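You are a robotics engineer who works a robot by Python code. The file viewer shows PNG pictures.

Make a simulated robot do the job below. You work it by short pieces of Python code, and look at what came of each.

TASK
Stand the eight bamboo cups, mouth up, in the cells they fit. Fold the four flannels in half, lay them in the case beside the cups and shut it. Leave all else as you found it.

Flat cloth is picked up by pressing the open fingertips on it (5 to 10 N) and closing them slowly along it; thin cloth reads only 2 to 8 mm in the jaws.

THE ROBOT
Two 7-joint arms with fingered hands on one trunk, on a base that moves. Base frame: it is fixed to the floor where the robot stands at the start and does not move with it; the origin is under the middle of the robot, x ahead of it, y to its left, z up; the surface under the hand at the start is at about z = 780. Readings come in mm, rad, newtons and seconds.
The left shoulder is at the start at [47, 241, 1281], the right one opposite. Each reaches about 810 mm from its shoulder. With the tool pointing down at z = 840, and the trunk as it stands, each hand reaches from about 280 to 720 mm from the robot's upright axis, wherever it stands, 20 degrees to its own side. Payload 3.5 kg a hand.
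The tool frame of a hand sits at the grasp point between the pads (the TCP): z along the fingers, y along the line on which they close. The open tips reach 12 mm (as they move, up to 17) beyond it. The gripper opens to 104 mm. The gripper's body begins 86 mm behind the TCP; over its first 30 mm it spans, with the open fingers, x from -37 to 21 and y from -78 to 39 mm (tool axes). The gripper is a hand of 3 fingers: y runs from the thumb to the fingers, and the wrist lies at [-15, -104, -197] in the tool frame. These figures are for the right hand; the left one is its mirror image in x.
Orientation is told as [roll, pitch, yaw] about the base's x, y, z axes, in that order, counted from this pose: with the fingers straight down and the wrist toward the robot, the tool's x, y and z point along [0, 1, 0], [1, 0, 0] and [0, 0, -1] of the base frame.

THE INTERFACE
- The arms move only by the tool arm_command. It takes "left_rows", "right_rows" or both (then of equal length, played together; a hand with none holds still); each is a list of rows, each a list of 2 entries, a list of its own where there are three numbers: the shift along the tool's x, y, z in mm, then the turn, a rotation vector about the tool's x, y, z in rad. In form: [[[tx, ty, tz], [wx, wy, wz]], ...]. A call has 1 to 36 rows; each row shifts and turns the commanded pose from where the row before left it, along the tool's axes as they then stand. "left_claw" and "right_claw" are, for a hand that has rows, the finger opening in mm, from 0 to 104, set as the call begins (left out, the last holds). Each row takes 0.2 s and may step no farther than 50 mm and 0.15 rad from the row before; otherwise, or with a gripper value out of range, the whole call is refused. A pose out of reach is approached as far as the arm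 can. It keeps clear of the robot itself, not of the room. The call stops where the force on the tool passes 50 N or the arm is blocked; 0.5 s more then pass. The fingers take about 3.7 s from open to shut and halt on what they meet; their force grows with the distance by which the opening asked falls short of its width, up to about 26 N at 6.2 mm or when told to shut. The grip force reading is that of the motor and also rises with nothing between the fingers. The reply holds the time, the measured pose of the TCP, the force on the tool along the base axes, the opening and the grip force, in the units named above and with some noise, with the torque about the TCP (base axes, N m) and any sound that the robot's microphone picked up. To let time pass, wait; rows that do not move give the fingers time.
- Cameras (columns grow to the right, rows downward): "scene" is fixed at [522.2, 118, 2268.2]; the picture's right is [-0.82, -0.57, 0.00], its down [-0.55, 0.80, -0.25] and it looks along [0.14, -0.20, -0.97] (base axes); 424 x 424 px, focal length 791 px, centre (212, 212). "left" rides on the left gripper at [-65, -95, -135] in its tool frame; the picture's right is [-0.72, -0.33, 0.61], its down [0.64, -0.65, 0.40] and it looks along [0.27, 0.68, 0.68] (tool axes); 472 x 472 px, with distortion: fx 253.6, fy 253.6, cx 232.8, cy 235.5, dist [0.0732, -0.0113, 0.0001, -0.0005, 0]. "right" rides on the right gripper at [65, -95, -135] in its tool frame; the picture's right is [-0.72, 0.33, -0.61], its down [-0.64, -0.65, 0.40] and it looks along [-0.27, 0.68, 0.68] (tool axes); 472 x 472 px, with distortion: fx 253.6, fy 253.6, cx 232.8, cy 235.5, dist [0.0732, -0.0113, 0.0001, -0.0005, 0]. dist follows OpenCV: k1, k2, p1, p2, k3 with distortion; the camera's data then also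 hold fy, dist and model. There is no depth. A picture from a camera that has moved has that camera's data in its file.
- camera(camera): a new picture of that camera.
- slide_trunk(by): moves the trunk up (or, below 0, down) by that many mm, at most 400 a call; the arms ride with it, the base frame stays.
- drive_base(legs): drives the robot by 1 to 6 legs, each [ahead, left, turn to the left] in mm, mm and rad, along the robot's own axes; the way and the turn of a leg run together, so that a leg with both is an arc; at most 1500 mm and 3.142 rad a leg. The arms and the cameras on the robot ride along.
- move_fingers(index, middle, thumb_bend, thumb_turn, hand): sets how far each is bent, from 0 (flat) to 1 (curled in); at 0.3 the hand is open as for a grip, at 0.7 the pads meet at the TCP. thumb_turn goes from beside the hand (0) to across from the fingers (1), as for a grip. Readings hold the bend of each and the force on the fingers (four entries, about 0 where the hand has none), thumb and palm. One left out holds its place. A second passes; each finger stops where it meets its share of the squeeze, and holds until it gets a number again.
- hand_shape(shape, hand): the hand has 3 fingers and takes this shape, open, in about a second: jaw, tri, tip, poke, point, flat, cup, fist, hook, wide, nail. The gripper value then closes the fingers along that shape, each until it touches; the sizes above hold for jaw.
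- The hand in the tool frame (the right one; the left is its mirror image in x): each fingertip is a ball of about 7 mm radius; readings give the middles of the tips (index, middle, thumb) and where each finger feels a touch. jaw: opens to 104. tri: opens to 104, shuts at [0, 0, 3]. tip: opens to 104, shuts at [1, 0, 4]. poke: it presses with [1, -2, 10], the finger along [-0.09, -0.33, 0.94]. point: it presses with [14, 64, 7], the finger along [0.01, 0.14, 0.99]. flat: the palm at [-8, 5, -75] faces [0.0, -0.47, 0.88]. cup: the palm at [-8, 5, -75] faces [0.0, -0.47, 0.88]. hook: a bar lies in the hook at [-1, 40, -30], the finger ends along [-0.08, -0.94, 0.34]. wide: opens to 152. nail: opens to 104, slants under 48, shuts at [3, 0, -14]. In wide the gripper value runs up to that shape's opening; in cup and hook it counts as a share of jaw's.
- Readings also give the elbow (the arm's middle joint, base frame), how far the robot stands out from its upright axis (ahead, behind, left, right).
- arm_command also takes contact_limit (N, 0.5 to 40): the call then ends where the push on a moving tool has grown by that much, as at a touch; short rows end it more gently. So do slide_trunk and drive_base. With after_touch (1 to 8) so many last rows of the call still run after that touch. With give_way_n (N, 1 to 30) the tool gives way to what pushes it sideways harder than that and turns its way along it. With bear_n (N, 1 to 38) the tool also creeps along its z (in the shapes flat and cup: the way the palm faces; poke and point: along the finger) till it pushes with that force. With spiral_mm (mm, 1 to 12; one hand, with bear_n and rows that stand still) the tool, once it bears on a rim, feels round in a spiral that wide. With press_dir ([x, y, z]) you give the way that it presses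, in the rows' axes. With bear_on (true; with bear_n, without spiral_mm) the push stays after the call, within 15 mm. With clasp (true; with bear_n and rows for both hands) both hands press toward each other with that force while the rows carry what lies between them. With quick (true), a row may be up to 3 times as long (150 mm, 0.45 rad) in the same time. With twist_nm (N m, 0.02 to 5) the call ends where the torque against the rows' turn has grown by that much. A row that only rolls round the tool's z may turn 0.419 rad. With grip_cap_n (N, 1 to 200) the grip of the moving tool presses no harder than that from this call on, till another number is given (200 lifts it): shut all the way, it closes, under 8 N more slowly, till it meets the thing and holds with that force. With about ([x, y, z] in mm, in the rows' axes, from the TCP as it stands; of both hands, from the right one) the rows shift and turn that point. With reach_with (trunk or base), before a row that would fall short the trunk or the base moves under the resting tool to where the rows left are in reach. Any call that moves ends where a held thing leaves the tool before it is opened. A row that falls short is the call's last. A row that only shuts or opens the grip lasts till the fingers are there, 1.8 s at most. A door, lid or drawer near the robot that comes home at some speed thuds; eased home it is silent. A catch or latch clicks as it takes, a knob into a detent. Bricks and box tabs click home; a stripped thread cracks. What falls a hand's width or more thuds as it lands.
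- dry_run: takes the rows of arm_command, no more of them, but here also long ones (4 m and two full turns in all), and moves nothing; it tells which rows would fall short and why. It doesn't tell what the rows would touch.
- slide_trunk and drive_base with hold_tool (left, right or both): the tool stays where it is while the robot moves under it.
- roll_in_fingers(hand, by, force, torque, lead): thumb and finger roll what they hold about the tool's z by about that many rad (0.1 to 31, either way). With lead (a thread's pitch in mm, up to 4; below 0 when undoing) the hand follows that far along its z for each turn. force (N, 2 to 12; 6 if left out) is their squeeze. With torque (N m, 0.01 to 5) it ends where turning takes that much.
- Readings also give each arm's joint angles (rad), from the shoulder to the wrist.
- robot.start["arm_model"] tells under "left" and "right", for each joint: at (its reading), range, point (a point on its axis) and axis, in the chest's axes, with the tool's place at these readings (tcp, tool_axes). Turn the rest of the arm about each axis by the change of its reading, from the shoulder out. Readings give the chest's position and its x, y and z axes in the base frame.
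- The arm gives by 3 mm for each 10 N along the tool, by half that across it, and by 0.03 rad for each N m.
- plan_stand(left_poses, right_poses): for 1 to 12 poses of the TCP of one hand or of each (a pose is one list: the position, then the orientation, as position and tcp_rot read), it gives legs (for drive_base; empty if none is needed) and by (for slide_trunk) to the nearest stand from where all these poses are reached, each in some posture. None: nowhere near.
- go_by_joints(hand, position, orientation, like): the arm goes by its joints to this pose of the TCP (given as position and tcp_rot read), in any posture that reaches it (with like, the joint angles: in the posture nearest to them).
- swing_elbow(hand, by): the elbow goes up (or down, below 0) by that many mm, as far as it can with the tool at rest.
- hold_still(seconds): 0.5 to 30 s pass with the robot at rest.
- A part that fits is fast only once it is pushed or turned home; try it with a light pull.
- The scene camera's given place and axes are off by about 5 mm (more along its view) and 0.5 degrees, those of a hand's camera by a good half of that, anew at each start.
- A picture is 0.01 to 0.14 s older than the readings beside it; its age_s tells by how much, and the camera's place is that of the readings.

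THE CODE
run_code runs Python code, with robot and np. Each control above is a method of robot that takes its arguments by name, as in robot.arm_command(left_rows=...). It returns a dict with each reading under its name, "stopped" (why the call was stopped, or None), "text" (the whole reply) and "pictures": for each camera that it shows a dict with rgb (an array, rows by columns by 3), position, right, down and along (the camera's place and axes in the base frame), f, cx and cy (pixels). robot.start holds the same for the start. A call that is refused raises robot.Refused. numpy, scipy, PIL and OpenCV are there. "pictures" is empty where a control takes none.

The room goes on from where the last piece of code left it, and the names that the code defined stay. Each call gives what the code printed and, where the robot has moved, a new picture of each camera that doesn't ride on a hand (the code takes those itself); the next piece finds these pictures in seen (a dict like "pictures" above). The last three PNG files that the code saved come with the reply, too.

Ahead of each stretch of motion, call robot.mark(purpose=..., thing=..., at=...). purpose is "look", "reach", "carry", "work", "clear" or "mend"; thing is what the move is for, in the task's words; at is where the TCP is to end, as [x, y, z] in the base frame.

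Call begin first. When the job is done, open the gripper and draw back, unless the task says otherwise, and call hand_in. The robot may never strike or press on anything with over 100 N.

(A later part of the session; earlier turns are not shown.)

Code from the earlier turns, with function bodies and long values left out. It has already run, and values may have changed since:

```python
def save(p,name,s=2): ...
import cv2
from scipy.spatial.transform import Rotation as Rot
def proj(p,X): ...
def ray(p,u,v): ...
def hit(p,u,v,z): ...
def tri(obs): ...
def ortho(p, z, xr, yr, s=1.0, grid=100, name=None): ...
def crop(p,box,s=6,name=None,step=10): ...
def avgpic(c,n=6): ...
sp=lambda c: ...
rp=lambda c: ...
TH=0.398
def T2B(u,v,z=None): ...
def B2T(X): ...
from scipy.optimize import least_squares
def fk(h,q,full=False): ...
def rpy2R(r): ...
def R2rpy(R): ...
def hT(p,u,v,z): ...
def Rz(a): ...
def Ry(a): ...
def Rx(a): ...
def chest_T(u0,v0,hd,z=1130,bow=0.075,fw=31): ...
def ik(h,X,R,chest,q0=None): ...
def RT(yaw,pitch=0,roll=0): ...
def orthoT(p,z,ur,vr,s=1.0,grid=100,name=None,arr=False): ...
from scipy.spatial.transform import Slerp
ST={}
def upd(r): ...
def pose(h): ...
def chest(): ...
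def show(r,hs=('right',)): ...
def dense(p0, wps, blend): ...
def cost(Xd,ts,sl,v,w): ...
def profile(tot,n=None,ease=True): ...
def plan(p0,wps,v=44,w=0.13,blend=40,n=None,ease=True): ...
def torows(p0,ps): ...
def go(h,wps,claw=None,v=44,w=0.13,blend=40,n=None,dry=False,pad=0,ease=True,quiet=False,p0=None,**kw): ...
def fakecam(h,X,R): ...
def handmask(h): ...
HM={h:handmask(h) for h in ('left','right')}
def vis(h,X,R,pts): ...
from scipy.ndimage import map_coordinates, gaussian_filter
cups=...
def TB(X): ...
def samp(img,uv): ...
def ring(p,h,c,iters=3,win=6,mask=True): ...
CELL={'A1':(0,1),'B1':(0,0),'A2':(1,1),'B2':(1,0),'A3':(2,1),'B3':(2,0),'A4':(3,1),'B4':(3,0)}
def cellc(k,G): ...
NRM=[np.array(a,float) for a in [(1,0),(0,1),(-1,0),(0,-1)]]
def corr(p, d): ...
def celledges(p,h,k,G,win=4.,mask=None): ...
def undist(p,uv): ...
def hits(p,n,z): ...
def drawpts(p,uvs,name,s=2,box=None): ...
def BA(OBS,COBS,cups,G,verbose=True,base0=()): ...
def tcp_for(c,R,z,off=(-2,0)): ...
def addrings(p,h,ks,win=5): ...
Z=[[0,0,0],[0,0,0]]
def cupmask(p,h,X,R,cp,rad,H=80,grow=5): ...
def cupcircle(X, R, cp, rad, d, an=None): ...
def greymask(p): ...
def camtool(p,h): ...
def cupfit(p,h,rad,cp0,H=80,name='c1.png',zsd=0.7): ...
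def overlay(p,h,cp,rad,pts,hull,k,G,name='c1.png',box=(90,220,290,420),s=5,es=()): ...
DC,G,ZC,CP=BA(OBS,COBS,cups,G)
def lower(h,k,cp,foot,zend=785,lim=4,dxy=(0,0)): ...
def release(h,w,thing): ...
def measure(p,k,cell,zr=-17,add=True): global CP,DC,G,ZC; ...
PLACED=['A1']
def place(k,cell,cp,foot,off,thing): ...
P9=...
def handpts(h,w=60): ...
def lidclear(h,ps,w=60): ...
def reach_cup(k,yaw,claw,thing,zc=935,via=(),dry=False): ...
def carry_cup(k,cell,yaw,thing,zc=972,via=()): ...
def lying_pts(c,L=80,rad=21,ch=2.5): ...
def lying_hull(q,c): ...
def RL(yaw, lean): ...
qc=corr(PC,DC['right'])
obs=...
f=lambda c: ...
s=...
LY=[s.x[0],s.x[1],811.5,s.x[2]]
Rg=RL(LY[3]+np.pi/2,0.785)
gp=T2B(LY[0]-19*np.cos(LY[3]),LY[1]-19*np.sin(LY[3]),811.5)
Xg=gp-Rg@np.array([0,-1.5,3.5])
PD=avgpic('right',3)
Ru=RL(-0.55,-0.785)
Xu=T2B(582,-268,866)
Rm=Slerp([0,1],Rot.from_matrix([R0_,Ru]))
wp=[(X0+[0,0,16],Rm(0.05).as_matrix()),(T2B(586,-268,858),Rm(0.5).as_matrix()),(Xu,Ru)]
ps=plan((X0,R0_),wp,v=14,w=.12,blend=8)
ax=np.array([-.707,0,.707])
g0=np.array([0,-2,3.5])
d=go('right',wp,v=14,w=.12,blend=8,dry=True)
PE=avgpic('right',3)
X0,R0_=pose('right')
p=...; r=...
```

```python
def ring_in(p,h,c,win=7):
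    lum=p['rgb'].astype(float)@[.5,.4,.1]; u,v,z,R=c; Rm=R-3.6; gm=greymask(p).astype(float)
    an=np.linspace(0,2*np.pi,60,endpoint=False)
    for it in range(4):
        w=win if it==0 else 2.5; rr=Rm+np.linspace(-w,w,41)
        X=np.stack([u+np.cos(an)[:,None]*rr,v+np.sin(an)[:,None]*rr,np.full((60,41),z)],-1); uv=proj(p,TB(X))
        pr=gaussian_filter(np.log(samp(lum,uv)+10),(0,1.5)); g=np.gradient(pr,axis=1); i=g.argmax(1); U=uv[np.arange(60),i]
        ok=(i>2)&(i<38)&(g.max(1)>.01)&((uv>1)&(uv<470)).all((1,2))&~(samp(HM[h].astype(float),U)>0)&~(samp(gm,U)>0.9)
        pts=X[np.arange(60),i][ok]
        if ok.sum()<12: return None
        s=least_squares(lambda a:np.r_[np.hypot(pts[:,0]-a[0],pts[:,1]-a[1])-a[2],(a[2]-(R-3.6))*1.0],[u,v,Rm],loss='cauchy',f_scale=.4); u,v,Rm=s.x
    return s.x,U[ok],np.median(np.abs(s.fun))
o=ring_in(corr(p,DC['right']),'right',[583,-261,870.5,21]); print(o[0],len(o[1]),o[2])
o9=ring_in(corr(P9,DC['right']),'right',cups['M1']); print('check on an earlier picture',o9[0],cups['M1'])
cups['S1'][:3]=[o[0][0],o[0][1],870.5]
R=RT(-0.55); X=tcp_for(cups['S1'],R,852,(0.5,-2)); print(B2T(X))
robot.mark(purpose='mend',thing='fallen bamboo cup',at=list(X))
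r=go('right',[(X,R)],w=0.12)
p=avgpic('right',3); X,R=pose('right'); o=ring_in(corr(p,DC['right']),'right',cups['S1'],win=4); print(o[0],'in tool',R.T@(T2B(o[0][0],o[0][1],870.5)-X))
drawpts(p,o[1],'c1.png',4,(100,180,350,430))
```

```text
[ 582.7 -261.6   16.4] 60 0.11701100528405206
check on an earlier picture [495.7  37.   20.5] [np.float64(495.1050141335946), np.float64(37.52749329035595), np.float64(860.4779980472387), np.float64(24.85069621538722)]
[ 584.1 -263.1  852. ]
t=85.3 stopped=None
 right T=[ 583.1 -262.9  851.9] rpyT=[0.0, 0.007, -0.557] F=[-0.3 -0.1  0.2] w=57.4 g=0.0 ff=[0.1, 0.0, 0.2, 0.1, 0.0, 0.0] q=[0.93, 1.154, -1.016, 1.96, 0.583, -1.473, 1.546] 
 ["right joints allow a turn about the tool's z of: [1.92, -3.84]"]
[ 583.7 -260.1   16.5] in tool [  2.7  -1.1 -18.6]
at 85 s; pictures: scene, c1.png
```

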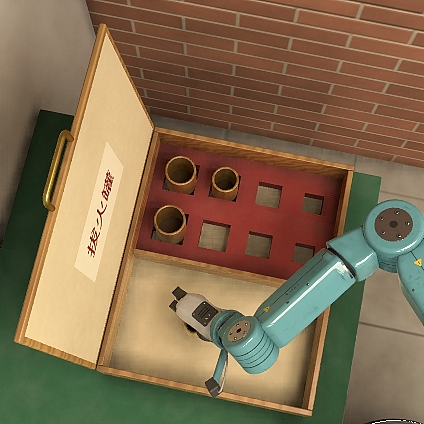

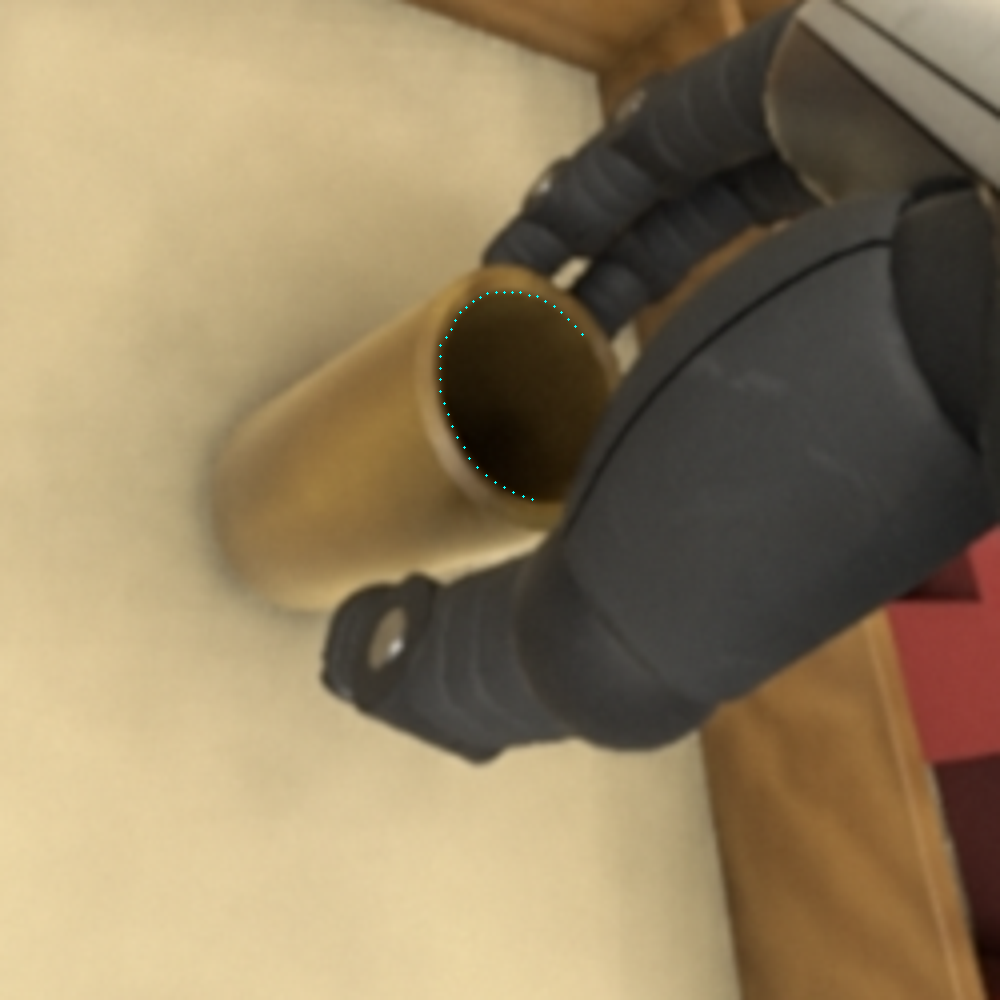

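```python
def tipcentre(h='right'):
    T=np.array(ST[h+'_fingertips'])[:,:2]; A=2*(T[1:]-T[0]); b=(T[1:]**2).sum(1)-(T[0]**2).sum(); c=np.linalg.solve(A,b); return c,np.linalg.norm(T[0]-c)
def grip_cup(dx,dy=0,cap=9):
    r=upd(robot.arm_command(right_rows=[[[dx,dy,0],[0,0,0]]]+[Z]*4,right_claw=0,grip_cap_n=cap))
    if ST['right_grip_force']<cap*.7: r=upd(robot.arm_command(right_rows=[Z],right_claw=0))
    print('grip',ST['right_gripper_width'],ST['right_grip_force'],ST['right_finger forces'],ST['right_fingertips'],'centre',tipcentre())
grip_cup(1.7)
p=avgpic('right',3); X,R=pose('right'); o=ring_in(corr(p,DC['right']),'right',cups['S1'],win=5); print(o[0],'in tool',R.T@(T2B(o[0][0],o[0][1],870.5)-X))
drawpts(p,o[1],'c1.png',4,(100,180,350,430))
```

```text
grip 35.1 7.7 [2.3, 1.0, 0.0, 0.1, 3.5, 0.0] [[6.3, 24.9, 4.0], [-10.4, 23.2, 3.4], [-0.7, -26.9, 2.2]] centre (array([ 0.5, -0.7]), np.float64(26.241149319058355))
[ 583.4 -260.2   16.5] in tool [  0.5  -2.  -18.4]
at 87 s; pictures: scene, c1.png
```

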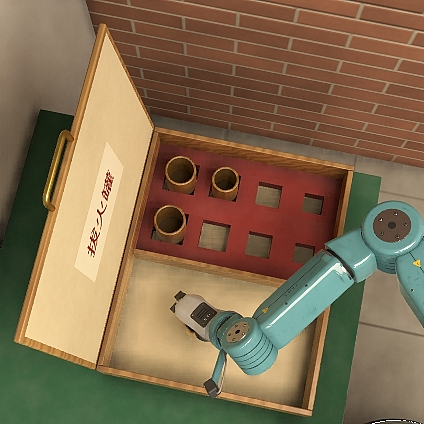

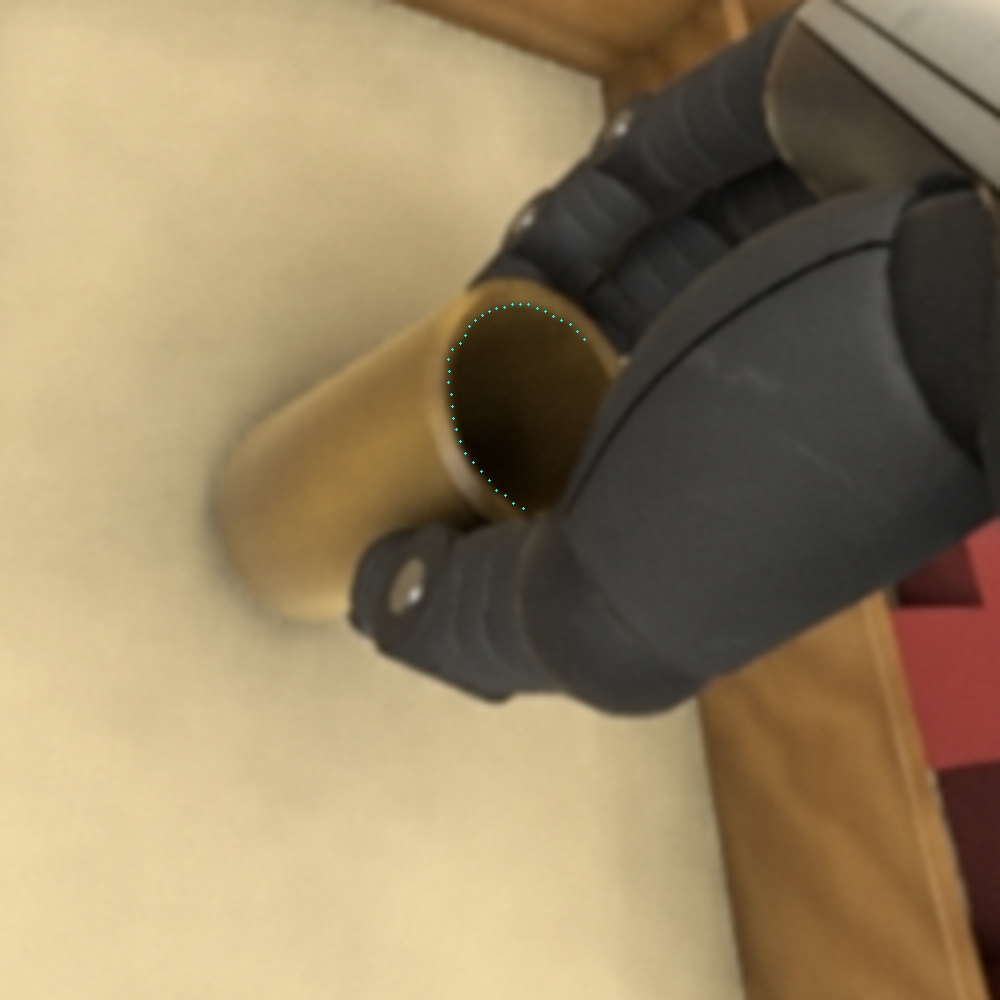

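```python
def carry(k,cell,yaw,thing,zc=972,via=(),off=(-0.5,-1.5),purpose='carry',dry=False):
    X0,R0_=pose('right'); Rp=RT(yaw); c,_=cellc(cell,G); Xp=tcp_for(c,Rp,898,off)
    wp=[(np.r_[X0[:2],zc],R0_)]+[(T2B(u,v,zc),RT(y)) for u,v,y in via]+[(np.r_[Xp[:2],zc],Rp),(Xp,Rp)]
    bl=[35]+[90]*len(via)+[35]
    print('lid clearance',lidclear('right',plan((X0,R0_),wp,v=10,blend=bl),2*cups[k][3]-8))
    d=robot.dry_run(right_rows=torows((X0,R0_),plan((X0,R0_),wp,v=38,blend=bl)))
    if dry or 'every row' not in d['text']: print(d['text']); return None
    robot.mark(purpose=purpose,thing=thing,at=list(Xp-[0,0,45]))
    r=go('right',wp,blend=bl,v=38); print(ST['right_fingertips'],tipcentre())
    return avgpic('right',4) if r['stopped'] is None else None
def cupfit_(p,k,cell,zr): return measure(p,k,cell,zr=zr)
_cupfit=cupfit
def measure(p,k,cell,zr=-17,x0=0):
    rad=cups[k][3]; X,R=pose('right')
    cp,foot,pts,hull=cupfit(p,'right',rad,[x0,-2,zr,0,0],H=75.5,zsd=0.1)
    q=corr(p,DC['right']); mk=np.maximum(np.maximum(HM['right'],cupmask(q,'right',X,R,cp,rad)),greymask(p))
    for kk in PLACED:
        c,sz=cellc(kk,G); mk=np.maximum(mk,cupmask(q,'right',T2B(c[0],c[1],871),RT(0),[0,0,0,0,0],sz/2,H=52,grow=3))
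    es=sum([celledges(q,'right',kk,G,win=2.5,mask=mk) for kk in CELL],[])
    off=np.zeros(2)
    if len(es)>5:
        Xh,t=hits(q,undist(q,[e[2] for e in es]),G[2]); N=np.array([NRM[e[1]] for e in es]); cen=np.array([cellc(e[0],G)[0][:2] for e in es]); sz=np.array([cellc(e[0],G)[1] for e in es])
        dd=((Xh[:,:2]-cen)*N).sum(1)-sz/2; off=least_squares(lambda a:np.r_[(dd-N@a)/.4,a/1.5],[0,0],loss='soft_l1').x
    overlay(p,'right',cp,rad,pts,hull,cell,G,box=(40,210,310,472),s=4,es=es)
    print('edges',len(es),'cell offset',off,'foot T',B2T(X+R@foot),'cell',cellc(cell,G))
    return cp,foot,off
p=carry('S1','A3',-0.65,'small bamboo cup',zc=945)
if p is not None: cp,foot,off=measure(p,'S1','A3',zr=-18.4)
```

```text
lid clearance 100.68577023139176
t=89.7 stopped=None
 right T=[ 501.5 -533.5  897.7] rpyT=[-0.002, -0.007, -0.646] F=[-0.5  0.2 -0.3] w=33.5 g=8.9 ff=[5.4, 2.8, 0.0, 0.0, 8.3, 0.0] q=[0.897, 1.881, -1.236, 1.806, 0.983, -0.71, 1.258] 
 ['right_touch: [[5.3, 19.1, 3.9], [-8.4, 17.7, 3.9], [1.1, -21.5, 2.6]]', "right joints allow a turn about the tool's z of: [2.618, -0.349]"]
[[6.0, 24.0, 4.3], [-11.2, 22.6, 3.7], [0.3, -25.4, 2.7]] (array([-0.7, -0.3]), np.float64(25.16140201035874))
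cup rim [  1.7  -1.2 -18.4] slope [-0.013, 0.007] foot in tool [ 0.7 -0.7 57.1] n 26 40 med 0.28
edges 58 cell offset [-0.   0.5] foot T [ 501.7 -532.8  840.6] cell (array([ 499.4, -532.4,  820.4]), np.float64(45.092884645376444))
at 90 s; pictures: scene, c1.png
```

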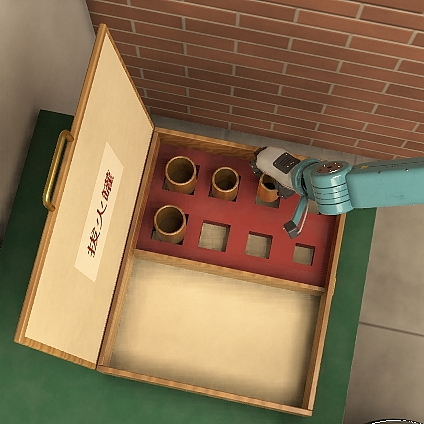

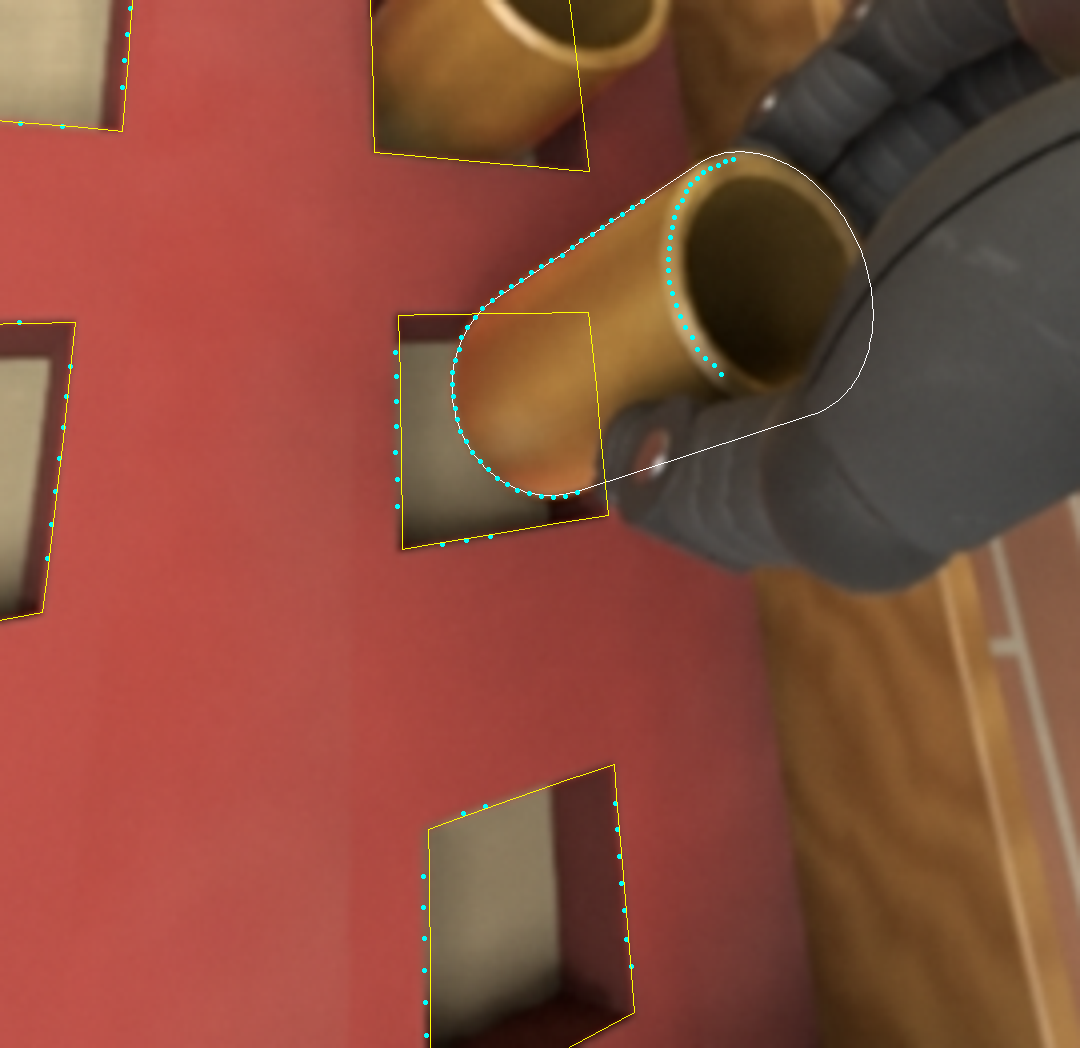

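```python
def reach_cup(k,yaw,claw,thing,zc=935,via=(),dry=False):
    X0,R0_=pose('right'); R=RT(yaw); X=tcp_for(cups[k],R,843,(0.3,-1.8))
    wp=[(np.r_[X0[:2],zc+5],R0_)]+[(T2B(u,v,zc),RT(y)) for u,v,y in via]+[(np.r_[X[:2],zc-10],R),(X,R)]
    bl=[40]+[90]*len(via)+[35]
    print('lid clearance',lidclear('right',plan((X0,R0_),wp,v=10,blend=bl),claw))
    d=robot.dry_run(right_rows=torows((X0,R0_),plan((X0,R0_),wp,blend=bl)))
    if dry or 'every row' not in d['text']: print(d['text']); return None
    robot.mark(purpose='reach',thing=thing,at=list(X))
    r=go('right',wp,claw=claw,v=44,blend=bl)
    p=avgpic('right',3); X,R=pose('right')
    o=ring_in(corr(p,DC['right']),'right',cups[k],win=5); global INT
    INT=R.T@(T2B(o[0][0],o[0][1],ZC)-X); print('cup in tool',INT,o[0],len(o[1])); drawpts(p,o[1],'c1.png',4,(100,180,350,430))
    return p
if place('S1','A3',cp,foot,off,'small bamboo cup'):
    p=reach_cup('S2',0.35,56,'small bamboo cup')
```

```text
t=92.5 stopped=stopped in row 11 (right hand): the force on the tool changed by as much as was asked; the commanded pose now lies on the row's line, as far along as the tool got
 right T=[ 499.5 -532.5  851.6] rpyT=[-0.002, -0.007, -0.646] F=[-0.3 -0.2 -0.4] w=33.5 g=8.6 ff=[5.9, 2.9, 0.0, 0.0, 8.6, 0.0] q=[0.873, 1.806, -1.328, 1.763, 0.831, -0.642, 1.403] 
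 ['right_touch: [[4.8, 19.5, 4.1], [-9.2, 17.1, 4.2], [1.4, -22.5, 2.8]]', "right joints allow a turn about the tool's z of: [2.443, -0.349]", "stopped in row 11 (right hand): the force on the tool changed by as much as was asked; the commanded pose now lies on the row's line, as far along as the tool got"]
shift [-2.3  0.8] foot now [ 499.6 -531.9  794.5]
released 45.4 [0.0, 0.0, 0.1, 0.1, 0.0, 0.1]
lid clearance 74.17932903098631
t=98.3 stopped=None
 right T=[675.3 129.8 846.1] rpyT=[0.005, -0.002, 0.347] F=[-0.3 -0.4  0.3] w=54.0 g=0.1 ff=[0.0, 0.0, 0.0, 0.1, 0.0, 0.1] q=[1.292, 0.12, -1.19, 1.012, 0.613, -1.091, 0.761] 
 ["right joints allow a turn about the tool's z of: [0.873, -0.873]"]
cup in tool [ -0.7  -2.5 -14.4] [673.2 128.3  16.5] 35
at 98 s; pictures: scene, c1.png
```

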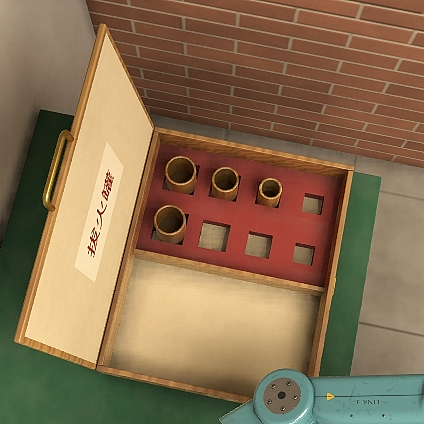

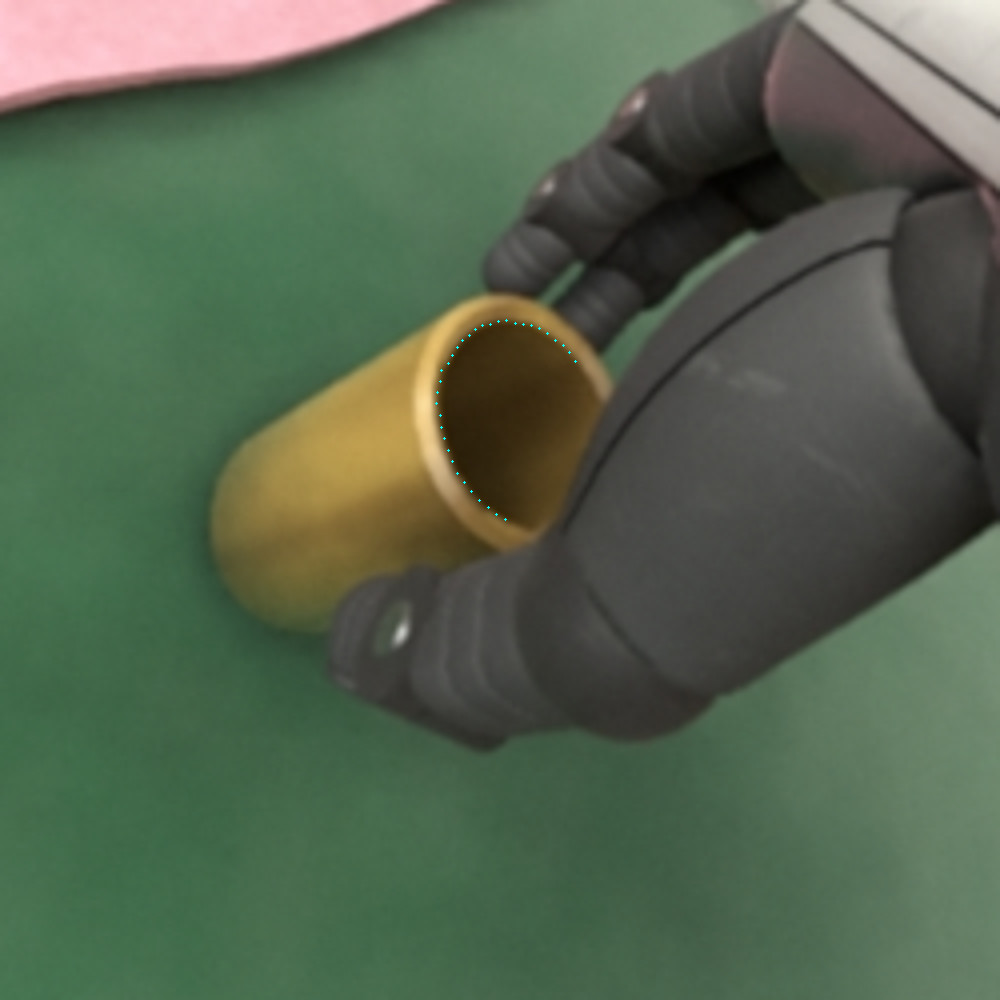

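```python
def grip_checked(k,thing,tx=0.0):
    robot.mark(purpose='reach',thing=thing,at=list(pose('right')[0]))
    dx=INT[0]-tx; grip_cup(float(dx) if abs(dx)>0.9 else 0.0)
    p=avgpic('right',3); X,R=pose('right'); o=ring_in(corr(p,DC['right']),'right',cups[k],win=5); c=R.T@(T2B(o[0][0],o[0][1],cups[k][2])-X); print('held at',c)
    return c if (abs(c[0])<2.8 and abs(tipcentre()[0][0])<4) else None
c=grip_checked('S2','small bamboo cup')
if c is not None:
    p=carry('S2','B3',-0.6,'small bamboo cup',zc=970,off=(0,-1.2))
    if p is not None: cp,foot,off=measure(p,'S2','B3',zr=c[2])
```

```text
grip 34.2 6.3 [3.1, 3.6, 0.0, 0.0, 6.8, 0.0] [[5.4, 24.2, 3.4], [-12.0, 23.0, 4.1], [0.2, -27.3, 2.8]] centre (array([-1.6, -1.1]), np.float64(26.255389674944283))
held at [ -0.4  -1.4 -14.9]
lid clearance 99.44763694858193
t=105.3 stopped=None
 right T=[ 501.7 -433.5  898.8] rpyT=[0.0, 0.004, -0.595] F=[ 0.3  0.  -0.5] w=33.3 g=6.4 ff=[3.6, 3.6, 0.0, 0.0, 7.1, 0.1] q=[0.874, 1.824, -1.134, 2.087, 0.824, -0.955, 1.492] 
 ['right_touch: [[3.9, 18.0, 3.8], [-9.9, 17.7, 5.2], [-0.9, -22.4, 3.3]]', "right joints allow a turn about the tool's z of: [2.094, -0.524]"]
[[5.9, 23.6, 4.6], [-10.7, 22.7, 4.7], [0.2, -27.3, 2.8]] (array([-1.1, -1.4]), np.float64(25.94241406911859))
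cup rim [ -1.   -1.6 -14.9] slope [0.017, -0.005] foot in tool [ 0.3 -2.  60.6] n 23 42 med 0.36
edges 76 cell offset [-0.   0.1] foot T [ 500.  -432.1  838.2] cell (array([ 499.3, -432.5,  820.4]), np.float64(45.092884645376444))
at 105 s; pictures: scene, c1.png
```

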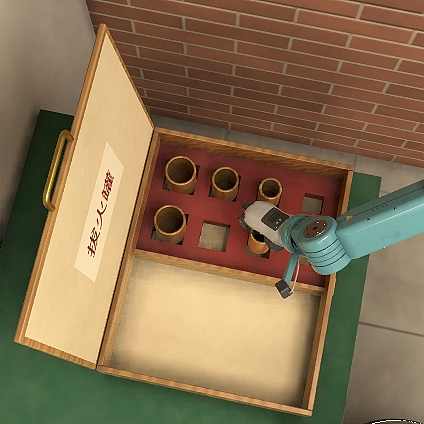

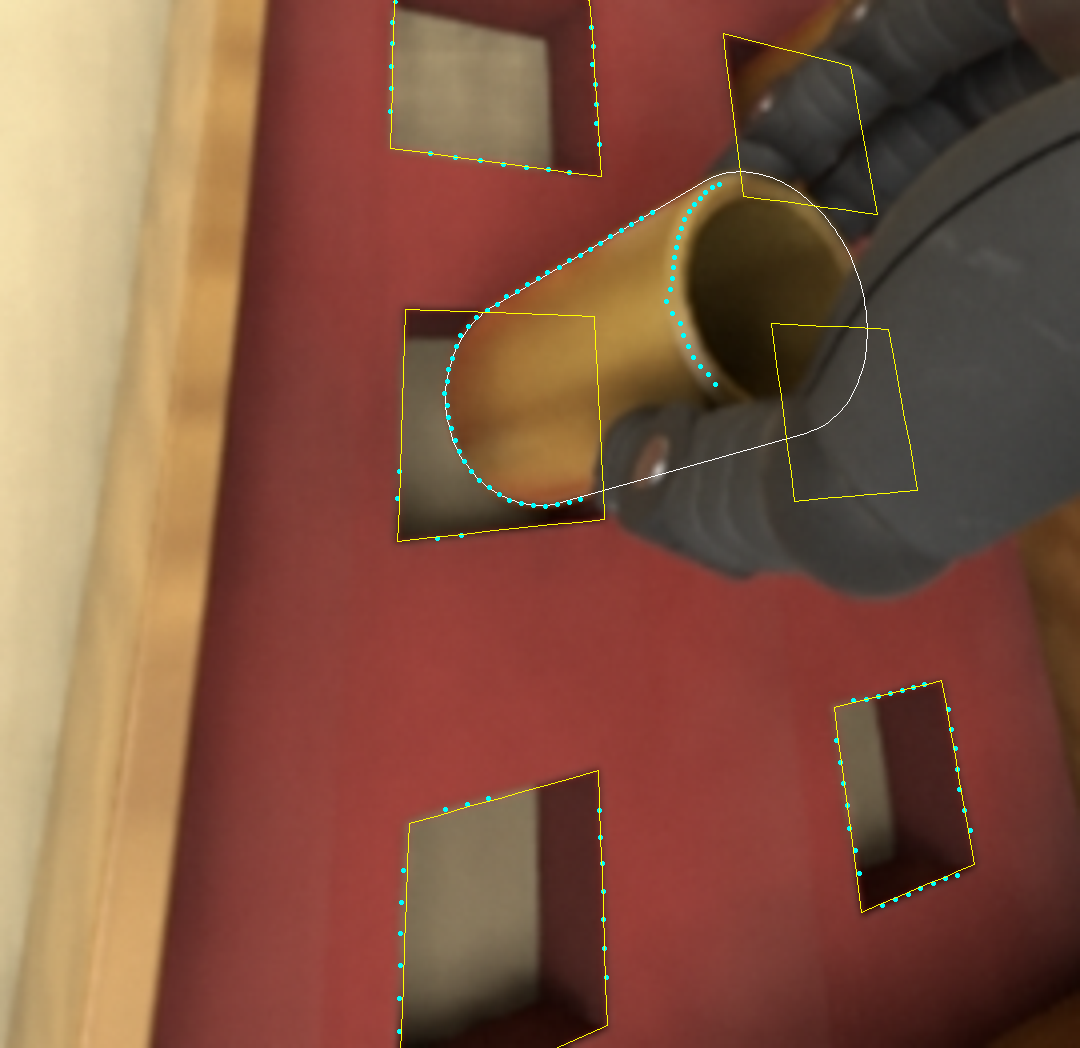

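```python
if place('S2','B3',cp,foot,off,'small bamboo cup'):
    p=reach_cup('T1',0.4,48,'smallest bamboo cup')
```

```text
t=108.1 stopped=stopped in row 11 (right hand): the force on the tool changed by as much as was asked; the commanded pose now lies on the row's line, as far along as the tool got
 right T=[ 501.2 -433.1  855.7] rpyT=[0.0, 0.005, -0.595] F=[-0.1 -0.1 -0.5] w=34.2 g=7.6 ff=[4.6, 4.3, 0.1, 0.0, 7.9, 0.0] q=[0.829, 1.752, -1.21, 2.037, 0.688, -0.902, 1.597] 
 ['right_touch: [[3.9, 18.5, 3.1], [-10.0, 17.7, 3.6], [-0.3, -22.2, 2.6]]', "right joints allow a turn about the tool's z of: [2.094, -0.524]", "stopped in row 11 (right hand): the force on the tool changed by as much as was asked; the commanded pose now lies on the row's line, as far along as the tool got"]
shift [-0.7 -0.1] foot now [ 499.5 -431.6  795.1]
released 45.6 [0.0, 0.0, 0.1, 0.0, 0.0, 0.0]
lid clearance 151.33009019644317
t=113.5 stopped=None
 right T=[577.8 194.4 840.7] rpyT=[-0.003, 0.0, 0.4] F=[-0.4  0.2  0.2] w=47.5 g=0.1 ff=[0.0, 0.0, 0.0, 0.0, 0.0, 0.0] q=[1.227, 0.054, -1.288, 1.279, 0.487, -1.272, 0.998] 
 ["right joints allow a turn about the tool's z of: [1.047, -1.396]"]
cup in tool [  0.2  -3.1 -19.8] [574.9 193.4  12.5] 36
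at 113 s; pictures: scene, c1.png
```

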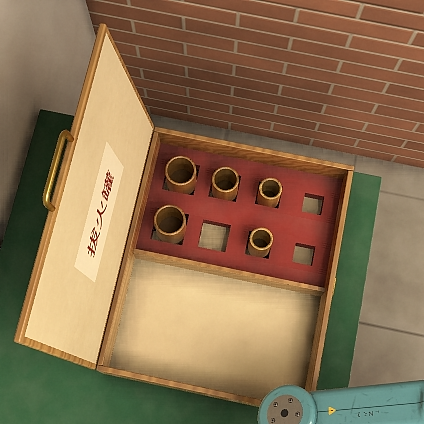

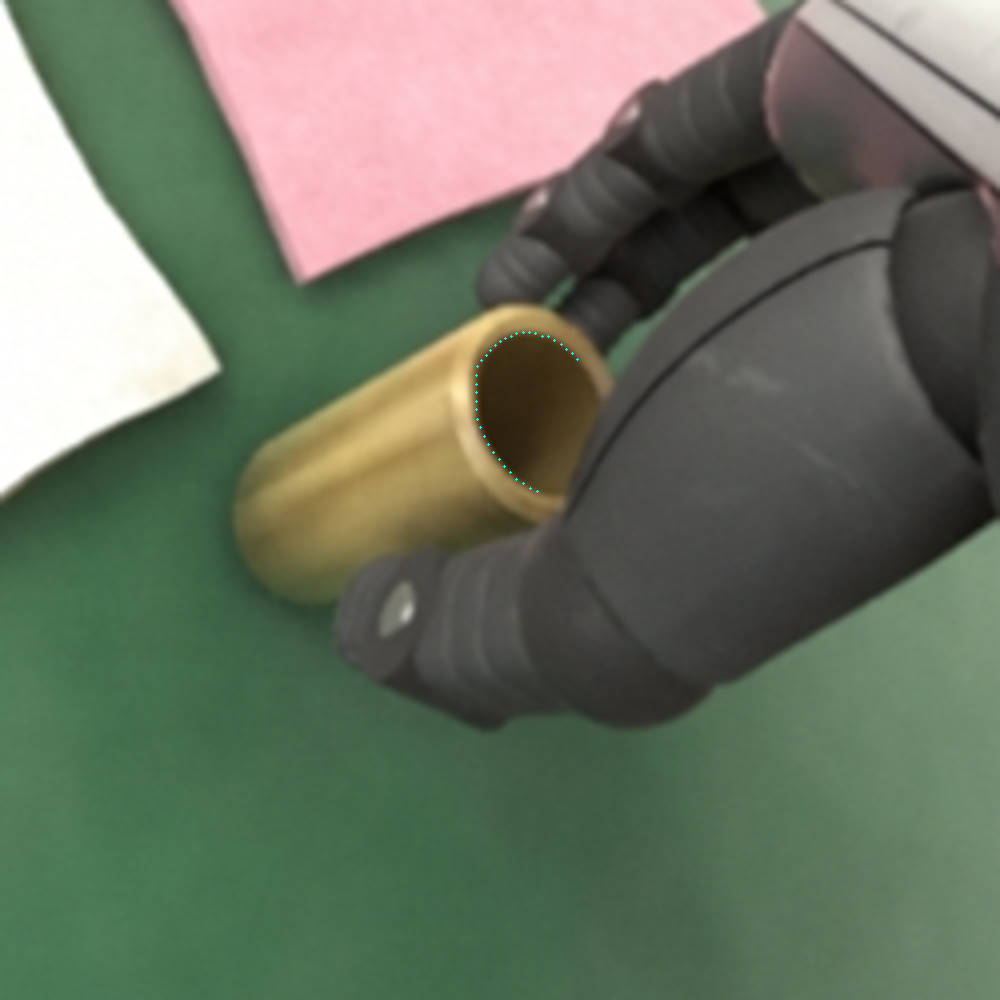

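```python
c=grip_checked('T1','smallest bamboo cup',tx=-0.4)
if c is not None:
    p=carry('T1','A4',-0.7,'smallest bamboo cup',zc=966,off=(0,-1.5),via=[(545,-250,-0.25)])
    if p is not None: cp,foot,off=measure(p,'T1','A4',zr=c[2])
```

```text
grip 24.9 9.0 [7.1, 2.4, 0.0, 0.1, 9.5, 0.0] [[6.4, 21.2, 3.8], [-10.7, 18.8, 4.2], [-0.2, -22.4, 3.3]] centre (array([ 0.7, -0.2]), np.float64(22.18267480179293))
held at [  0.5   0.2 -19.9]
lid clearance 151.38020699447856
t=121.2 stopped=None
 right T=[ 413.3 -533.4  898.6] rpyT=[-0.002, 0.0, -0.698] F=[-0.2  0.   0.2] w=24.6 g=9.6 ff=[6.3, 2.6, 0.0, 0.0, 9.0, 0.1] q=[1.004, 2.117, -1.48, 2.053, 0.826, -0.637, 1.442] 
 ['right_touch: [[5.6, 15.9, 3.0], [-9.0, 13.8, 4.4], [0.7, -15.4, 3.3]]', "right joints allow a turn about the tool's z of: [2.269, -6.283]"]
[[5.9, 20.8, 3.8], [-10.7, 18.8, 4.2], [-0.2, -22.4, 3.3]] (array([ 0. , -0.4]), np.float64(21.998871456772562))
cup rim [  0.9   0.5 -19.9] slope [-0.01, -0.011] foot in tool [ 0.1 -0.3 55.6] n 28 37 med 0.33
edges 39 cell offset [ 0.2 -0.1] foot T [ 413.1 -533.2  843. ] cell (array([ 413.3, -532.5,  820.4]), np.float64(37.13621576590162))
at 121 s; pictures: scene, c1.png
```

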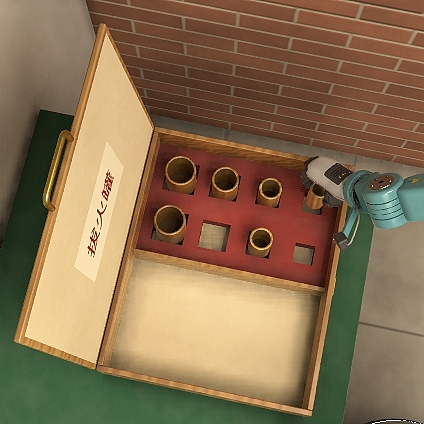

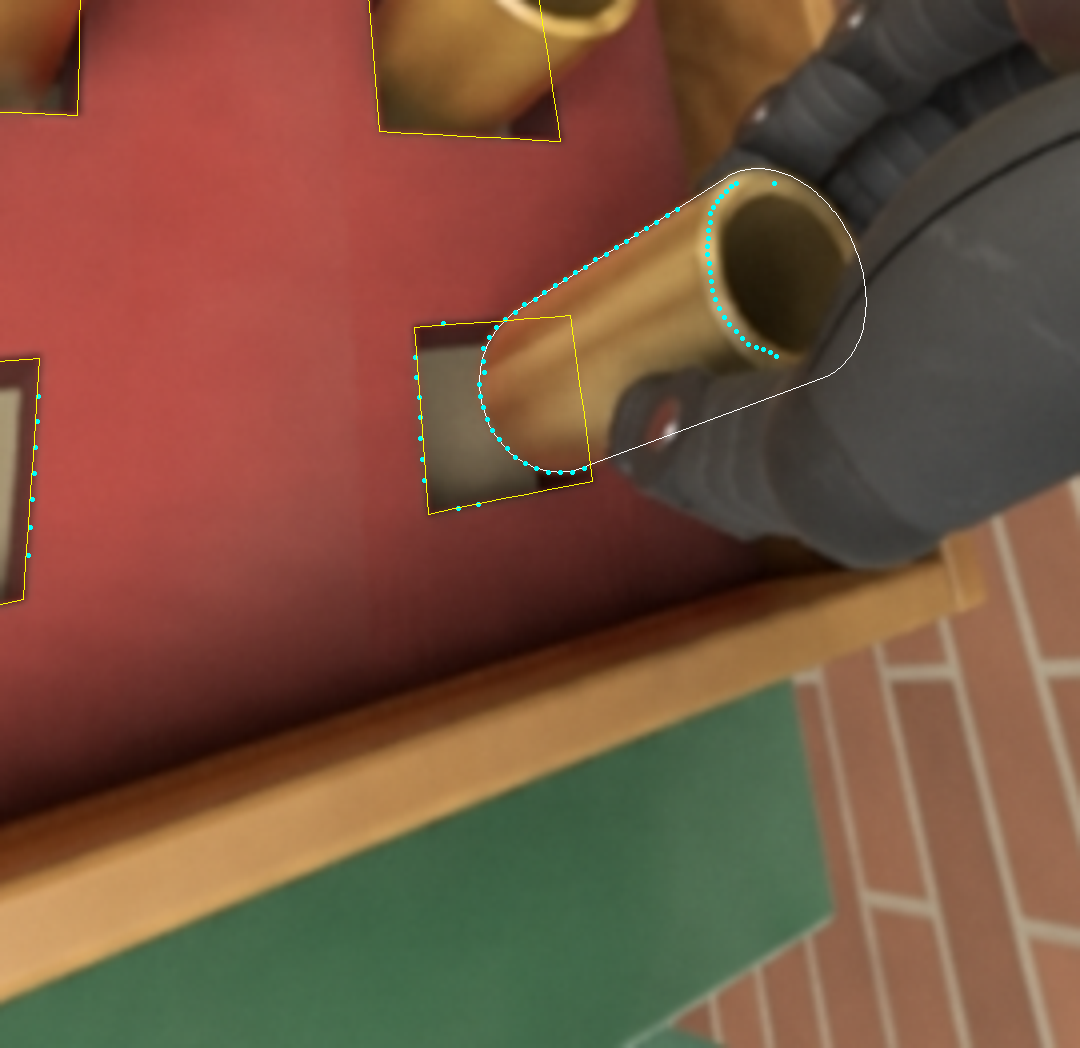

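```python
ok=place('T1','A4',cp,foot,off,'smallest bamboo cup')
b=B2T(np.r_[ST['robot x, y, heading'][:2],0]); hd=ST['robot x, y, heading'][2]-TH; print(b,hd)
for z,bow,fw in [(1282,.075,27),(1330,.04,15)]:
    ch=chest_T(b[0],b[1],hd,z,bow,fw); print('chest',z)
    for nm,c,yaws,zs in [('M2',cups['M2'],(-.5,-.2,.2),(843,925,965)),('T2',[384,191],(0.3,),(843,965)),('B2',cellc('B2',G)[0],(-.65,),(852,965)),('B4',cellc('B4',G)[0],(-.65,),(852,965)),('mid',[400,-220],(-.4,),(930,965))]:
        for yaw in yaws:
            print(nm,yaw,[(np.round(q_,1).tolist(),round(e,1)) for q_,e in [ik('right',tcp_for(c,RT(yaw),z_),RT(yaw),ch,[1,1,-1.2,2,.6,-1.4,1.4]) for z_ in zs]])
```

```text
t=124.2 stopped=stopped in row 11 (right hand): the force on the tool changed by as much as was asked; the commanded pose now lies on the row's line, as far along as the tool got
 right T=[ 413.5 -532.1  849.8] rpyT=[-0.003, 0.0, -0.698] F=[-0.2 -0.2 -0.3] w=24.6 g=8.9 ff=[6.7, 2.5, 0.0, 0.0, 9.1, 0.1] q=[1.061, 2.011, -1.641, 1.997, 0.62, -0.62, 1.606] 
 ['right_touch: [[5.5, 16.1, 4.6], [-9.7, 14.3, 4.4], [0.7, -16.0, 3.1]]', "right joints allow a turn about the tool's z of: [2.269, -6.283]", "stopped in row 11 (right hand): the force on the tool changed by as much as was asked; the commanded pose now lies on the row's line, as far along as the tool got"]
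shift [0.3 0.6] foot now [ 413.2 -532.   794.2]
released 35.7 [0.0, 0.1, 0.0, 0.1, 0.0, 0.0]
[13.  27.4  0. ] 0.20399999999999996
chest 1282
M2 -0.5 [([0.6, 0.6, -1.4, 2.1, 0.0, -1.9, 2.0], np.float64(0.0)), ([1.3, 0.6, -2.0, 2.4, 0.6, -2.0, 2.6], np.float64(0.0)), ([1.5, 0.5, -2.0, 2.4, 0.8, -2.0, 2.7], np.float64(0.0))]
M2 -0.2 [([0.6, 0.7, -1.5, 2.2, -0.0, -1.7, 1.8], np.float64(0.0)), ([0.8, 0.7, -1.5, 2.4, 0.2, -2.0, 1.9], np.float64(0.0)), ([1.3, 0.7, -1.8, 2.5, 0.6, -2.0, 2.2], np.float64(14.3))]
M2 0.2 [([0.6, 0.9, -1.5, 2.3, -0.0, -1.4, 1.5], np.float64(0.0)), ([0.3, 0.7, -0.9, 2.5, 0.0, -1.6, 1.1], np.float64(9.8)), ([0.2, 0.4, -0.6, 2.5, 0.0, -1.9, 0.7], np.float64(30.0))]
T2 0.3 [([0.9, 0.0, -1.6, 1.5, 0.2, -1.5, 1.5], np.float64(0.0)), ([1.1, 0.0, -1.5, 1.8, 0.4, -1.7, 1.5], np.float64(0.0))]
B2 -0.65 [([0.8, 1.2, -1.2, 1.4, 0.6, -0.9, 1.5], np.float64(0.0)), ([1.0, 1.4, -1.2, 1.6, 0.8, -1.1, 1.3], np.float64(0.0))]
B4 -0.65 [([0.7, 1.6, -1.5, 2.0, 0.2, -0.9, 2.1], np.float64(0.0)), ([1.0, 1.9, -1.5, 2.2, 0.5, -1.0, 1.8], np.float64(0.0))]
mid -0.4 [([0.5, 1.2, -1.0, 2.5, 0.3, -1.6, 1.8], np.float64(2.8)), ([0.0, 0.7, -0.2, 2.5, 0.2, -1.9, 1.1], np.float64(19.6))]
chest 1330
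M2 -0.5 [([0.5, 0.6, -1.5, 2.0, 0.0, -1.8, 2.1], np.float64(0.0)), ([0.9, 0.6, -1.7, 2.2, 0.3, -2.0, 2.3], np.float64(0.0)), ([1.2, 0.6, -1.9, 2.3, 0.6, -2.0, 2.5], np.float64(0.0))]
M2 -0.2 [([0.6, 0.7, -1.5, 2.0, -0.1, -1.6, 1.9], np.float64(0.0)), ([0.7, 0.7, -1.5, 2.3, 0.1, -1.8, 1.8], np.float64(0.0)), ([0.7, 0.7, -1.4, 2.4, 0.2, -1.9, 1.8], np.float64(0.0))]
M2 0.2 [([0.6, 0.8, -1.5, 2.1, -0.1, -1.3, 1.6], np.float64(0.0)), ([0.7, 0.9, -1.5, 2.3, 0.1, -1.5, 1.5], np.float64(0.0)), ([0.8, 0.9, -1.5, 2.4, 0.2, -1.6, 1.5], np.float64(0.0))]
T2 0.3 [([0.8, -0.0, -1.6, 1.3, 0.1, -1.3, 1.5], np.float64(0.0)), ([1.0, 0.0, -1.5, 1.7, 0.3, -1.6, 1.5], np.float64(0.0))]
B2 -0.65 [([0.7, 1.0, -1.2, 1.1, 0.6, -0.8, 1.5], np.float64(0.0)), ([0.9, 1.3, -1.2, 1.5, 0.7, -1.0, 1.4], np.float64(0.0))]
B4 -0.65 [([0.5, 1.4, -1.5, 1.8, 0.1, -0.9, 2.1], np.float64(0.0)), ([0.8, 1.7, -1.5, 2.1, 0.4, -0.9, 1.9], np.float64(0.0))]
mid -0.4 [([0.6, 1.2, -1.4, 2.3, 0.2, -1.5, 1.9], np.float64(0.0)), ([0.7, 1.2, -1.3, 2.4, 0.3, -1.6, 1.9], np.float64(0.0))]
at 126 s; pictures: scene
```

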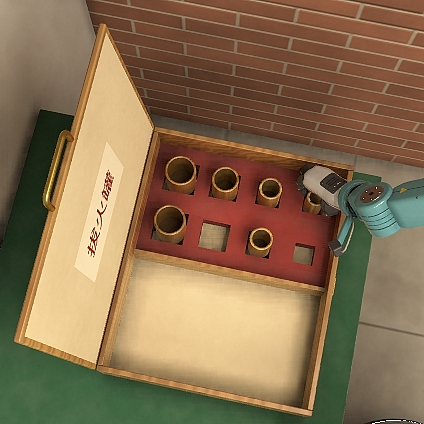

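```python
X,R=pose('right'); robot.mark(purpose='clear',thing='smallest bamboo cup',at=list(X+[0,0,160]))
r=upd(robot.slide_trunk(by=160)); show(r); print(ST['chest position'],ST['chest axes'])
def reach2(k,yaw,claw,thing,wps,bl):
    X0,R0_=pose('right'); R=RT(yaw); X=tcp_for(cups[k],R,843,(0,-1.5))
    wp=wps+[(np.r_[X[:2],918],R),(X,R)]; bl=bl+[30]
    d=robot.dry_run(right_rows=torows((X0,R0_),plan((X0,R0_),wp,blend=bl)))
    if 'every row' not in d['text']: print(d['text']); return None
    robot.mark(purpose='reach',thing=thing,at=list(X))
    r=go('right',wp,claw=claw,v=42,blend=bl)
    p=avgpic('right',3); X,R=pose('right')
    o=ring_in(corr(p,DC['right']),'right',cups[k],win=5); global INT
    INT=R.T@(T2B(o[0][0],o[0][1],ZC)-X); print('cup in tool',INT,o[0],len(o[1])); drawpts(p,o[1],'c1.png',4,(100,180,350,430))
    return p
p=reach2('M2',-0.1,66,'medium bamboo cup',[(T2B(425,-260,950),RT(-0.4))],[100])
```

```text
t=128.2 stopped=None
 right T=[ 414.  -532.8 1008.9] rpyT=[0.004, -0.003, -0.705] F=[-0.6  0.1 -0.1] w=39.1 g=0.1 ff=[0.0, 0.0, 0.0, 0.0, 0.0, 0.0] q=[0.721, 1.918, -1.41, 1.929, 0.649, -0.632, 1.681]
[16.5, 42.4, 1332.8] [[0.8222, 0.5671, -0.0489], [-0.5678, 0.8232, 0.0], [0.0402, 0.0277, 0.9988]]
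t=131.6 stopped=None
 right T=[359.2 -76.2 842.7] rpyT=[-0.005, 0.0, -0.098] F=[-0.4  0.2  0.6] w=68.0 g=0.0 ff=[0.0, 0.1, 0.0, 0.0, 0.1, 0.1] q=[0.621, 0.723, -1.611, 2.047, -0.07, -1.51, 1.861] 
 ["right joints allow a turn about the tool's z of: [0.873, -1.745]"]
cup in tool [ -0.1   1.6 -17.8] [360.8 -76.3  20.7] 32
at 132 s; pictures: scene, c1.png
```

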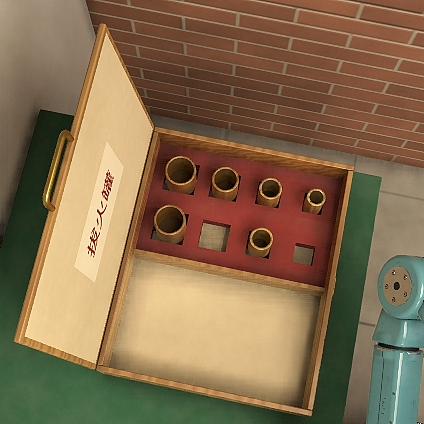

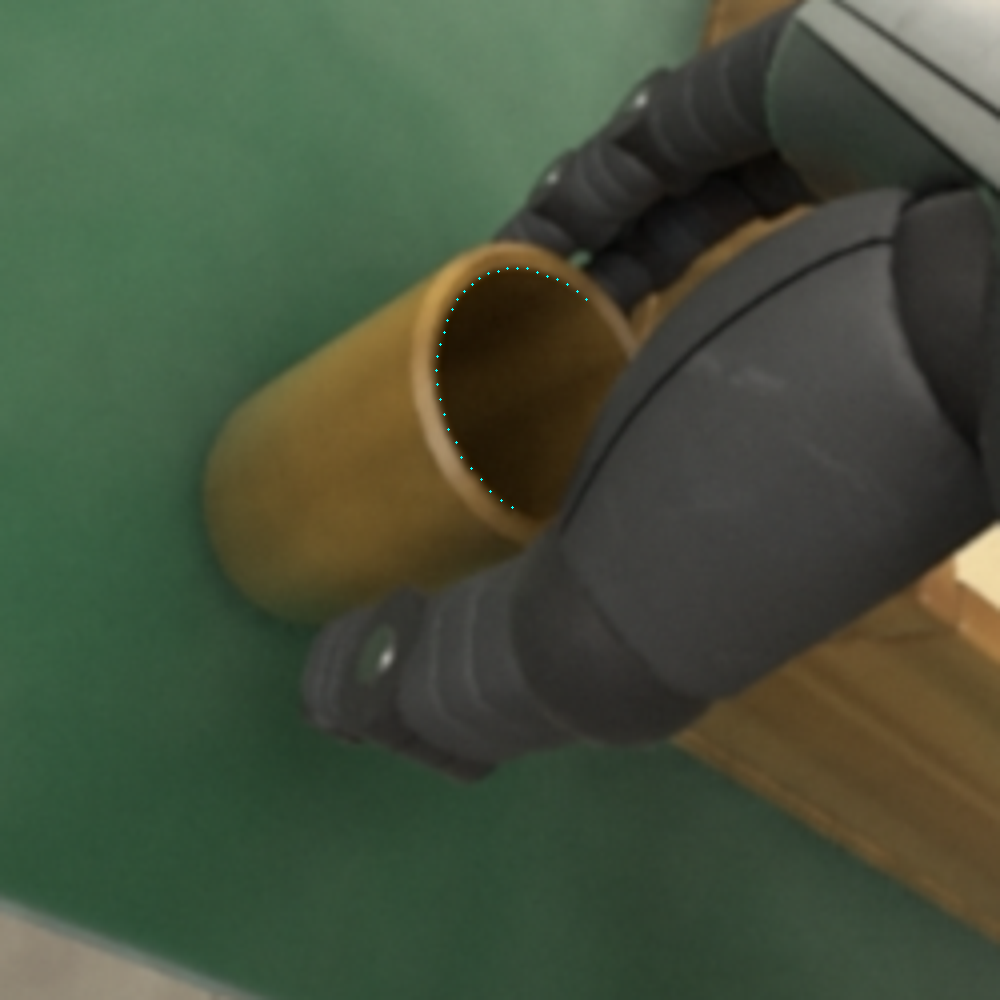

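```python
def grip_checked(k,thing,tx=0.0):
    robot.mark(purpose='reach',thing=thing,at=list(pose('right')[0]))
    dx=INT[0]-tx; dy=INT[1]+1; grip_cup(float(dx) if abs(dx)>0.9 else 0.0,float(dy) if abs(dy)>1.5 else 0.0)
    p=avgpic('right',3); X,R=pose('right'); o=ring_in(corr(p,DC['right']),'right',cups[k],win=5); c=R.T@(T2B(o[0][0],o[0][1],cups[k][2])-X); print('held at',c)
    return c if (abs(c[0])<2.8 and abs(tipcentre()[0][0])<4.5) else None
c=grip_checked('M2','medium bamboo cup',tx=-0.4)
if c is not None:
    p=carry('M2','B2',-0.7,'medium bamboo cup',zc=968,off=(0,-1.2))
    if p is not None: cp,foot,off=measure(p,'M2','B2',zr=c[2])
```

```text
grip 42.8 8.6 [1.6, 0.6, 0.0, 0.0, 2.2, 0.0] [[6.1, 26.7, 4.4], [-10.2, 24.5, 4.0], [0.0, -34.4, 2.4]] centre (array([ 1.9, -3.7]), np.float64(30.723260815853816))
held at [ -0.5  -4.2 -17.7]
lid clearance 104.71698797004876
t=136.9 stopped=None
 right T=[ 586.8 -433.4  897.3] rpyT=[-0.004, 0.005, -0.702] F=[-0.4  0.1 -0.4] w=41.2 g=8.8 ff=[5.9, 3.9, 0.0, 0.0, 9.4, 0.0] q=[0.826, 1.15, -1.271, 1.297, 0.634, -0.876, 1.487] 
 ['right_touch: [[6.1, 20.6, 4.2], [-9.0, 20.5, 3.7], [-0.1, -26.5, 3.3]]', "right joints allow a turn about the tool's z of: [1.222, -0.524]"]
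[[6.1, 26.7, 4.4], [-11.2, 24.0, 2.9], [0.3, -32.3, 2.6]] (array([ 1.8, -2.7]), np.float64(29.674511605979614))
cup rim [  0.7  -2.7 -17.7] slope [0.008, 0.01] foot in tool [ 1.2 -1.9 57.8] n 31 44 med 0.37
edges 5 cell offset [0. 0.] foot T [ 585.7 -431.2  839.5] cell (array([ 585.4, -432.5,  820.4]), np.float64(53.64845229793773))
at 137 s; pictures: scene, c1.png
```

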